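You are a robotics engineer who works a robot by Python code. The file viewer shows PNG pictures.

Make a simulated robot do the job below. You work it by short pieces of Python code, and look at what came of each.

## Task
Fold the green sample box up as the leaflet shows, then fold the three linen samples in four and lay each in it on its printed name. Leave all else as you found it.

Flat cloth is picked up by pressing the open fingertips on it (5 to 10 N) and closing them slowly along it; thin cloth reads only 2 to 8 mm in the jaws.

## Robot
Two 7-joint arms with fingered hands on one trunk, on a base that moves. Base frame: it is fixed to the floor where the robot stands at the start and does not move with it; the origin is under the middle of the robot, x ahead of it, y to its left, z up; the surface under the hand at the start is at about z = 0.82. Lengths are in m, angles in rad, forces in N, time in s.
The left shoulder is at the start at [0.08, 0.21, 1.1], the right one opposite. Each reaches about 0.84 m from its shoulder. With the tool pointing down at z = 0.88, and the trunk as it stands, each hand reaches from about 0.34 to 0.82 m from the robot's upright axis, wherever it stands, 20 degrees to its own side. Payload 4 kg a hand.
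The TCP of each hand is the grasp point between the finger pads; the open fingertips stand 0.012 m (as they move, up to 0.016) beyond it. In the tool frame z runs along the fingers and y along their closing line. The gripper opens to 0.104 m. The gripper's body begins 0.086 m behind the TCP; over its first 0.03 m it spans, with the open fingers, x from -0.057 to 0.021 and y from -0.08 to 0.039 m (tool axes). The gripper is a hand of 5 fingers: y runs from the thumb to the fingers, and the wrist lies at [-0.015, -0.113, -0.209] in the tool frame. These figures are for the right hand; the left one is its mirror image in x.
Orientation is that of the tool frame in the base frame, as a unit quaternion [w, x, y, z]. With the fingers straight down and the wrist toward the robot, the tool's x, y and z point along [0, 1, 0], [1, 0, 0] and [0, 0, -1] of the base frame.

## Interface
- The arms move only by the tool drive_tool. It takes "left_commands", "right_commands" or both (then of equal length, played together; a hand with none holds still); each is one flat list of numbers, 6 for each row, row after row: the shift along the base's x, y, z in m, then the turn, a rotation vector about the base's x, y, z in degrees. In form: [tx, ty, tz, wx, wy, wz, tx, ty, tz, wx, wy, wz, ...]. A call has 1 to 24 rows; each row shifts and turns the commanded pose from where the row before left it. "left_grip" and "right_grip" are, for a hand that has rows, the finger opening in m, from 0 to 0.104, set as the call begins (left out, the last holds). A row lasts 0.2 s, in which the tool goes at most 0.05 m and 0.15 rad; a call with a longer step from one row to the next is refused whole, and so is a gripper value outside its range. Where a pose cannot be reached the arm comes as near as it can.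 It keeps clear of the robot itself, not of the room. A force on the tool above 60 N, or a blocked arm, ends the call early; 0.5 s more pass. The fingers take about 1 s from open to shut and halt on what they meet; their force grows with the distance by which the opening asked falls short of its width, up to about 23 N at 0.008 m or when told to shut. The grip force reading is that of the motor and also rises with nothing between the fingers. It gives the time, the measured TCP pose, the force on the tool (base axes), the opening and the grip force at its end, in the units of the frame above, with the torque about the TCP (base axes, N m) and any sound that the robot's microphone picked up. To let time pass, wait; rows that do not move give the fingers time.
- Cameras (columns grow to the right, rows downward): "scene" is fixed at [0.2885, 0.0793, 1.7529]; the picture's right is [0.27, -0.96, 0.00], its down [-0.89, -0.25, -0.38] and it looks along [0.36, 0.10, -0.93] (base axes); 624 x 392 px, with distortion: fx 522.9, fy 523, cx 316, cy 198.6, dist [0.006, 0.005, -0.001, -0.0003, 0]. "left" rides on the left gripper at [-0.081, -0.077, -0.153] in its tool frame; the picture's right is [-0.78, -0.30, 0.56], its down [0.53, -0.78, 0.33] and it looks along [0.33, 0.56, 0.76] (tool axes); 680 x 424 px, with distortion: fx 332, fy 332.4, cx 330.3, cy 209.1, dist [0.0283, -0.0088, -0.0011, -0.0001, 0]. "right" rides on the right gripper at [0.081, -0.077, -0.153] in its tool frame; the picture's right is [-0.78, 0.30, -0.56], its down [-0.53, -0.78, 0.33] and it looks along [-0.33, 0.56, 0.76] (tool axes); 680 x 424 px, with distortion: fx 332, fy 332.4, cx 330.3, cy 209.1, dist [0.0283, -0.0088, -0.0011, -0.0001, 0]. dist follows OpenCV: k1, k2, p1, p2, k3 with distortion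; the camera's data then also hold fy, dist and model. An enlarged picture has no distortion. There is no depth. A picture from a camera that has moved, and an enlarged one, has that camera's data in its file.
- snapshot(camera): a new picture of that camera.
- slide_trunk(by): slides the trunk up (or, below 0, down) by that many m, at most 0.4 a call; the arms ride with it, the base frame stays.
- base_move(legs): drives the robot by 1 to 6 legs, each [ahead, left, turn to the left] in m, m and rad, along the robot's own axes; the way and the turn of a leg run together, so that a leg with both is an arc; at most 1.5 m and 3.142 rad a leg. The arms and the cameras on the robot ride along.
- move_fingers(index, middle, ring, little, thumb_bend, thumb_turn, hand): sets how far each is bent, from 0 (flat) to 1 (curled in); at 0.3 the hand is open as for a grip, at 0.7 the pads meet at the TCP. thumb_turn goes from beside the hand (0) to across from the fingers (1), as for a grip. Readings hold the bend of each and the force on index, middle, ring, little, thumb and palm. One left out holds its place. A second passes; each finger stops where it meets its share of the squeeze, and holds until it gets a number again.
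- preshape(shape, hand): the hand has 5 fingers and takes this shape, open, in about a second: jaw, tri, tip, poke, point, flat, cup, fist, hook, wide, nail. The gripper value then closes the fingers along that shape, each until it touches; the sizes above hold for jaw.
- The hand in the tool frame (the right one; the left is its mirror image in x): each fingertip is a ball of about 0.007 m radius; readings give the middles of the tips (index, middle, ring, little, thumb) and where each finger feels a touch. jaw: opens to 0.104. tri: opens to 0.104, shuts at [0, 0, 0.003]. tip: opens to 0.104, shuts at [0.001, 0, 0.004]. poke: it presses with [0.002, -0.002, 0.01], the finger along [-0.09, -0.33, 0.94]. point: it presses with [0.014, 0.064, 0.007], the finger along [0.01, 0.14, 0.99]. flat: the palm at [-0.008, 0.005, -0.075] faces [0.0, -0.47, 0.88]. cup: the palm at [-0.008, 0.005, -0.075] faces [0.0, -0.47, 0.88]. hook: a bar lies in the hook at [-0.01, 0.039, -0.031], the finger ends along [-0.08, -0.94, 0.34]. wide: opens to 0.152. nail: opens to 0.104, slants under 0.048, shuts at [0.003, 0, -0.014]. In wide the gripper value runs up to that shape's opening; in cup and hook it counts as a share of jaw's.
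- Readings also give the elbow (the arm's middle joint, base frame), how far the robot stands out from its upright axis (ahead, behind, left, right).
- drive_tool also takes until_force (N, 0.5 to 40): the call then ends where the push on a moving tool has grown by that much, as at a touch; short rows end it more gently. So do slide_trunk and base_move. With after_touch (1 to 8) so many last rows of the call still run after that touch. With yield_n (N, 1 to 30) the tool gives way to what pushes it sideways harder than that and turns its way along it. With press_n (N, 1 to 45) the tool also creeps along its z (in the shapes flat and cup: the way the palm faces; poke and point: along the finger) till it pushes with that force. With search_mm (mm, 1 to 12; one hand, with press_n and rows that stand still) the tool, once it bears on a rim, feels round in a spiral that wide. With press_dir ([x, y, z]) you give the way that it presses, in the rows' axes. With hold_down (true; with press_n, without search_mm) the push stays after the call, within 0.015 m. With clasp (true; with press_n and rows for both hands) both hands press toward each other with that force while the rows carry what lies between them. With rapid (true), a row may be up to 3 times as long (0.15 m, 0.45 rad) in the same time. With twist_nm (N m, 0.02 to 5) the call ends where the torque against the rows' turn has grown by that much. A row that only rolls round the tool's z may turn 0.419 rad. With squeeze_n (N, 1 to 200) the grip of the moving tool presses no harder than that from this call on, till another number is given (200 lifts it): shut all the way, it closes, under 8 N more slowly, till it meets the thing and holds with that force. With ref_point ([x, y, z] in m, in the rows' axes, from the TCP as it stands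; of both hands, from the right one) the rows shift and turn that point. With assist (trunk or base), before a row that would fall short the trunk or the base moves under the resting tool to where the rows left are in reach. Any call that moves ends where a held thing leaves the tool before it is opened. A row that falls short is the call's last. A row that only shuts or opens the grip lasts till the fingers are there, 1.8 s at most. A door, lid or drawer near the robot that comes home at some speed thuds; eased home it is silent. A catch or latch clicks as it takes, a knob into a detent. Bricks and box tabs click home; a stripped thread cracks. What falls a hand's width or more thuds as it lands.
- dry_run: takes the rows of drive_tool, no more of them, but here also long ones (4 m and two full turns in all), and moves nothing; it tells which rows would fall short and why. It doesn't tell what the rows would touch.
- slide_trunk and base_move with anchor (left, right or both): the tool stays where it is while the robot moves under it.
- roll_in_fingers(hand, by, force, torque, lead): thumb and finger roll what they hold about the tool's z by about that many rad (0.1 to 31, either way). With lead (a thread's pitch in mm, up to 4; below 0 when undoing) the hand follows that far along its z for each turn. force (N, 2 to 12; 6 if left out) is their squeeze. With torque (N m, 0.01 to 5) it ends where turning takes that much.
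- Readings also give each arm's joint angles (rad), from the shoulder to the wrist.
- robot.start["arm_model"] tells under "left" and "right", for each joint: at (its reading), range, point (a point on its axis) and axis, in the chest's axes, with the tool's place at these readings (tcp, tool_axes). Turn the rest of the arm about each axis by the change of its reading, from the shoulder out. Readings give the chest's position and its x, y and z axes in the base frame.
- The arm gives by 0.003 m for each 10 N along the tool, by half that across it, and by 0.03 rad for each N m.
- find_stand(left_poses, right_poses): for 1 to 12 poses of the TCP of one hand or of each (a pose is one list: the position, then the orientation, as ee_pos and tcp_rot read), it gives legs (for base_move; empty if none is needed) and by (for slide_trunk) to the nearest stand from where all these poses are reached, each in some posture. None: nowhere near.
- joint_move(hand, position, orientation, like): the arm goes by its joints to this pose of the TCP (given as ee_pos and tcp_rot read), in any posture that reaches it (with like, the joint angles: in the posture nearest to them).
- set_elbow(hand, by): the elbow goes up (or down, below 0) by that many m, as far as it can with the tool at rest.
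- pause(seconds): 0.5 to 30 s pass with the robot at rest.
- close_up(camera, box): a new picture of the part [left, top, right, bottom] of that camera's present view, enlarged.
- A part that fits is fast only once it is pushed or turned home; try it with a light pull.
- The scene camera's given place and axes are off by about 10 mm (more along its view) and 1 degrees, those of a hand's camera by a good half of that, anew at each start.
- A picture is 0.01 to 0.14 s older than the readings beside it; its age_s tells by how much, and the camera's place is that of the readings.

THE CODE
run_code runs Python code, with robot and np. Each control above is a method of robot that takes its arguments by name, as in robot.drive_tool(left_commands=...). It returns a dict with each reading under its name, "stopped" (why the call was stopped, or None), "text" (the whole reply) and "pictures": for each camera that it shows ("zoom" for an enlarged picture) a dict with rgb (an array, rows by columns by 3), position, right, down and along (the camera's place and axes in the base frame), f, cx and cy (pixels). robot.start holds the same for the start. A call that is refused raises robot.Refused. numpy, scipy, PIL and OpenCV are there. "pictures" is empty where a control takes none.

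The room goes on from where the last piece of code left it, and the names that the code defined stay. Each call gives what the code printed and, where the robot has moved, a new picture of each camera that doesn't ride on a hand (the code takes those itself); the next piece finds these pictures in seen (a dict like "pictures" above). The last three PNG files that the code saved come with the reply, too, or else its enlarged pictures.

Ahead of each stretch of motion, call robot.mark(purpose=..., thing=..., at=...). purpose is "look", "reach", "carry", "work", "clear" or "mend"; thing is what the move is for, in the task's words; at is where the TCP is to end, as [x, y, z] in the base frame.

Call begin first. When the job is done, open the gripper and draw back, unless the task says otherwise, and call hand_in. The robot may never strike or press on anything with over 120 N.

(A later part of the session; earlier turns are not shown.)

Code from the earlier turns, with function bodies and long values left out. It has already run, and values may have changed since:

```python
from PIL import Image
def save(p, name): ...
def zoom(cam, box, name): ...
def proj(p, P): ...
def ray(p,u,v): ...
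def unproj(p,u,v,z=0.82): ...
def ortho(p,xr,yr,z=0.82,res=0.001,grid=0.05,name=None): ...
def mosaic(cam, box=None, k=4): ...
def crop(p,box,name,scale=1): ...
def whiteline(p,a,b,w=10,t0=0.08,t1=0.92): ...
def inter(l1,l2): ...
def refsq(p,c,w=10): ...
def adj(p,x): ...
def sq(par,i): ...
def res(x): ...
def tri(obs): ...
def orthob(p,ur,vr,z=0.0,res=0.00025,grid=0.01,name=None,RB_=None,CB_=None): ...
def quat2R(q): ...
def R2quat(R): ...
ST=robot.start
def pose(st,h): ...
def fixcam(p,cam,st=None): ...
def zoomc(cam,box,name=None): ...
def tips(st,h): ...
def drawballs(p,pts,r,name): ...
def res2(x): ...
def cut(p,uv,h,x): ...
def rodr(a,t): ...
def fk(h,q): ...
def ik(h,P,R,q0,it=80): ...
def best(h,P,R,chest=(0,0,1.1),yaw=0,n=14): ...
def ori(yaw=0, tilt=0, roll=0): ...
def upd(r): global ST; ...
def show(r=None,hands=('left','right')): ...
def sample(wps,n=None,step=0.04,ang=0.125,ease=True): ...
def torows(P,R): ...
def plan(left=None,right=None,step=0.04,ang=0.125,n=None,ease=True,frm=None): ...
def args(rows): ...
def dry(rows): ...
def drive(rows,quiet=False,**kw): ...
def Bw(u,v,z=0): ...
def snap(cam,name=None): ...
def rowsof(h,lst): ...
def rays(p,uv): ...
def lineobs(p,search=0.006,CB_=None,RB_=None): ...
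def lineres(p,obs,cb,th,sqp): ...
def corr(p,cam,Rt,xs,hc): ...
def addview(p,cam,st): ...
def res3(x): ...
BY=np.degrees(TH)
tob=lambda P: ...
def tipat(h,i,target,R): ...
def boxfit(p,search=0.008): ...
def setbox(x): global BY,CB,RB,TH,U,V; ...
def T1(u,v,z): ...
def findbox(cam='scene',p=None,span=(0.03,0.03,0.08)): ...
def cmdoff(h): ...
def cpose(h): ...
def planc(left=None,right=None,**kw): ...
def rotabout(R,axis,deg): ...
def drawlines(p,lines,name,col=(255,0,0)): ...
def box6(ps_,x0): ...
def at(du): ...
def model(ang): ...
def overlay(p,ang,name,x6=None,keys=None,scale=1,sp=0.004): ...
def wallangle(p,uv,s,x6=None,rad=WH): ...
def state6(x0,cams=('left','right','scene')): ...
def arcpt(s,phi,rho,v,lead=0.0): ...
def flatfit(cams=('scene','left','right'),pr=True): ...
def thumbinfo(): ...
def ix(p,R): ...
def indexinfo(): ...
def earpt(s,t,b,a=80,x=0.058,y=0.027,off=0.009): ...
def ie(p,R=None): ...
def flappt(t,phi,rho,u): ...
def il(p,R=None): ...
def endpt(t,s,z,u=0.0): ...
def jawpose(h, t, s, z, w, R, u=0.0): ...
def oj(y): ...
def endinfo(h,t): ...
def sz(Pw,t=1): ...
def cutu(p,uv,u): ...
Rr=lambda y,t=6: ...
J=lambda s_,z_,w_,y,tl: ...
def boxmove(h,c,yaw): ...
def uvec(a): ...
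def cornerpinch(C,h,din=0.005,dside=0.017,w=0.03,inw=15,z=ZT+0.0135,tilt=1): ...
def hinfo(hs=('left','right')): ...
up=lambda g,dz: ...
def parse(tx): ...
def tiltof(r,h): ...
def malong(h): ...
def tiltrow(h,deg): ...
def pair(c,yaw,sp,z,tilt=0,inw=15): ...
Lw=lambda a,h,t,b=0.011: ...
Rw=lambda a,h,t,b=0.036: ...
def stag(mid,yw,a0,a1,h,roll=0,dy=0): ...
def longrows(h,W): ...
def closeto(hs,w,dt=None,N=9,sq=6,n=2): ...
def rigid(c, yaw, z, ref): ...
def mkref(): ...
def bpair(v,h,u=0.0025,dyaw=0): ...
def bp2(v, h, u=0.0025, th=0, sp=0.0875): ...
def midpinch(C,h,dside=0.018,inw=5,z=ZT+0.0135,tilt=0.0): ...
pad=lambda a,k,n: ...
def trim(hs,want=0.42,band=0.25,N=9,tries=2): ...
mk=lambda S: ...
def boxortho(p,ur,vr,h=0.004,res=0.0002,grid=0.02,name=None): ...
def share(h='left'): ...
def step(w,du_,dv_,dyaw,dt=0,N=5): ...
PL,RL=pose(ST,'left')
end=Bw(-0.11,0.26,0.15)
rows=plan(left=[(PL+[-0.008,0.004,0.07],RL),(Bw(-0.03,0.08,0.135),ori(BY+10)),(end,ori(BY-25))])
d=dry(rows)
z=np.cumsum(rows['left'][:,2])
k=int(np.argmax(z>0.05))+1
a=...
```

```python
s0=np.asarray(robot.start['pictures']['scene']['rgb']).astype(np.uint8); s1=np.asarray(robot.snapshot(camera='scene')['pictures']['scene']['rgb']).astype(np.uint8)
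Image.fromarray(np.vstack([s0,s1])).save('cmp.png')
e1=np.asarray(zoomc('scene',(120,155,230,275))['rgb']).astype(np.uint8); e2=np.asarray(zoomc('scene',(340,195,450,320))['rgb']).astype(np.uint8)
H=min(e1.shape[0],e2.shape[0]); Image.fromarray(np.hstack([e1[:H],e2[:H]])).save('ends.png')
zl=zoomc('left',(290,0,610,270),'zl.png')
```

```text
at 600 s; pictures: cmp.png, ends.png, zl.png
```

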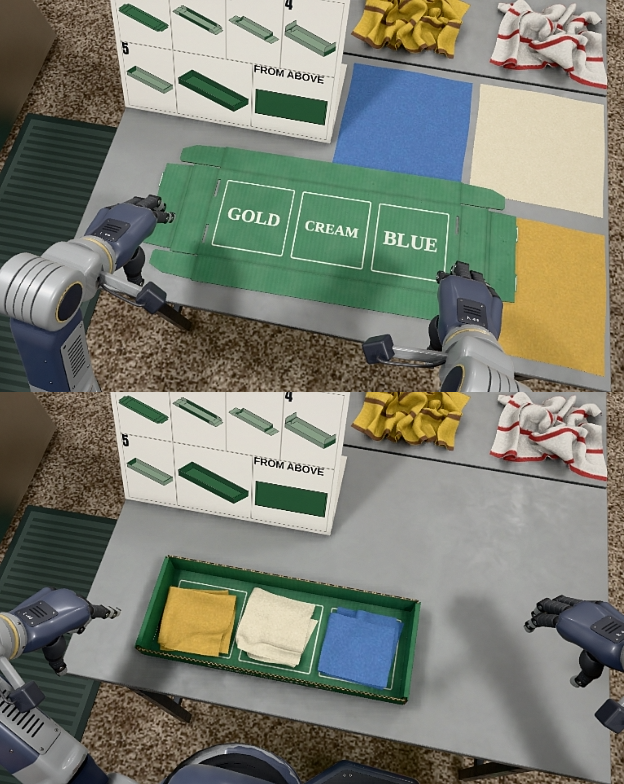

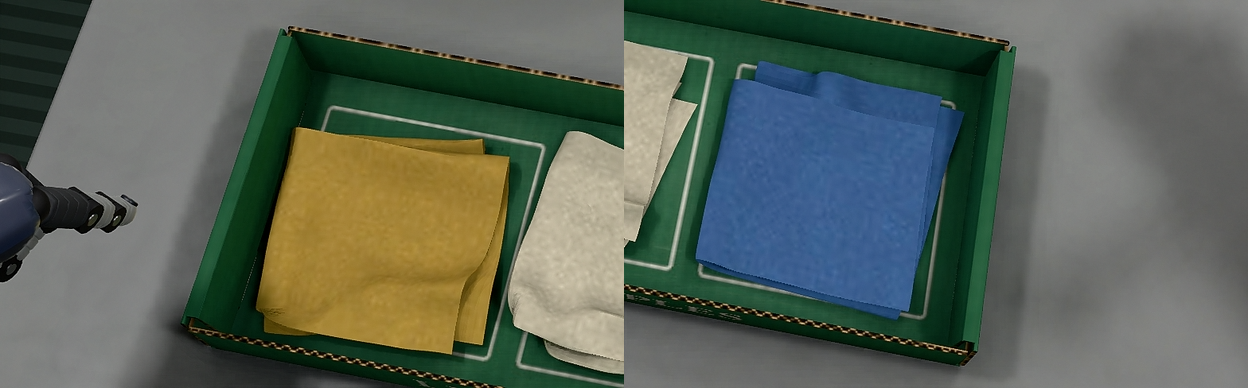

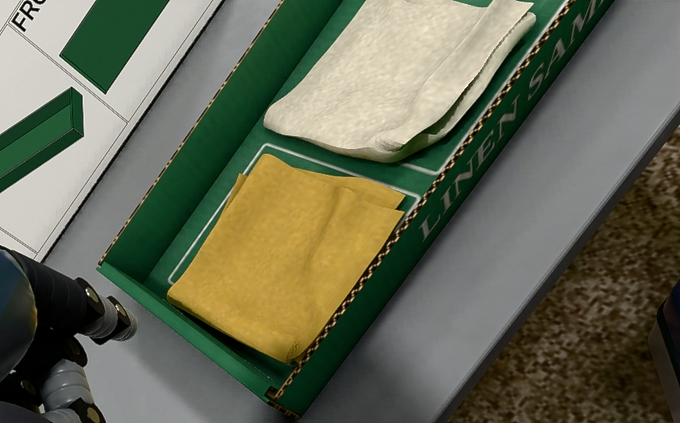

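Request:
hand_in()

```text
Handed in.
```

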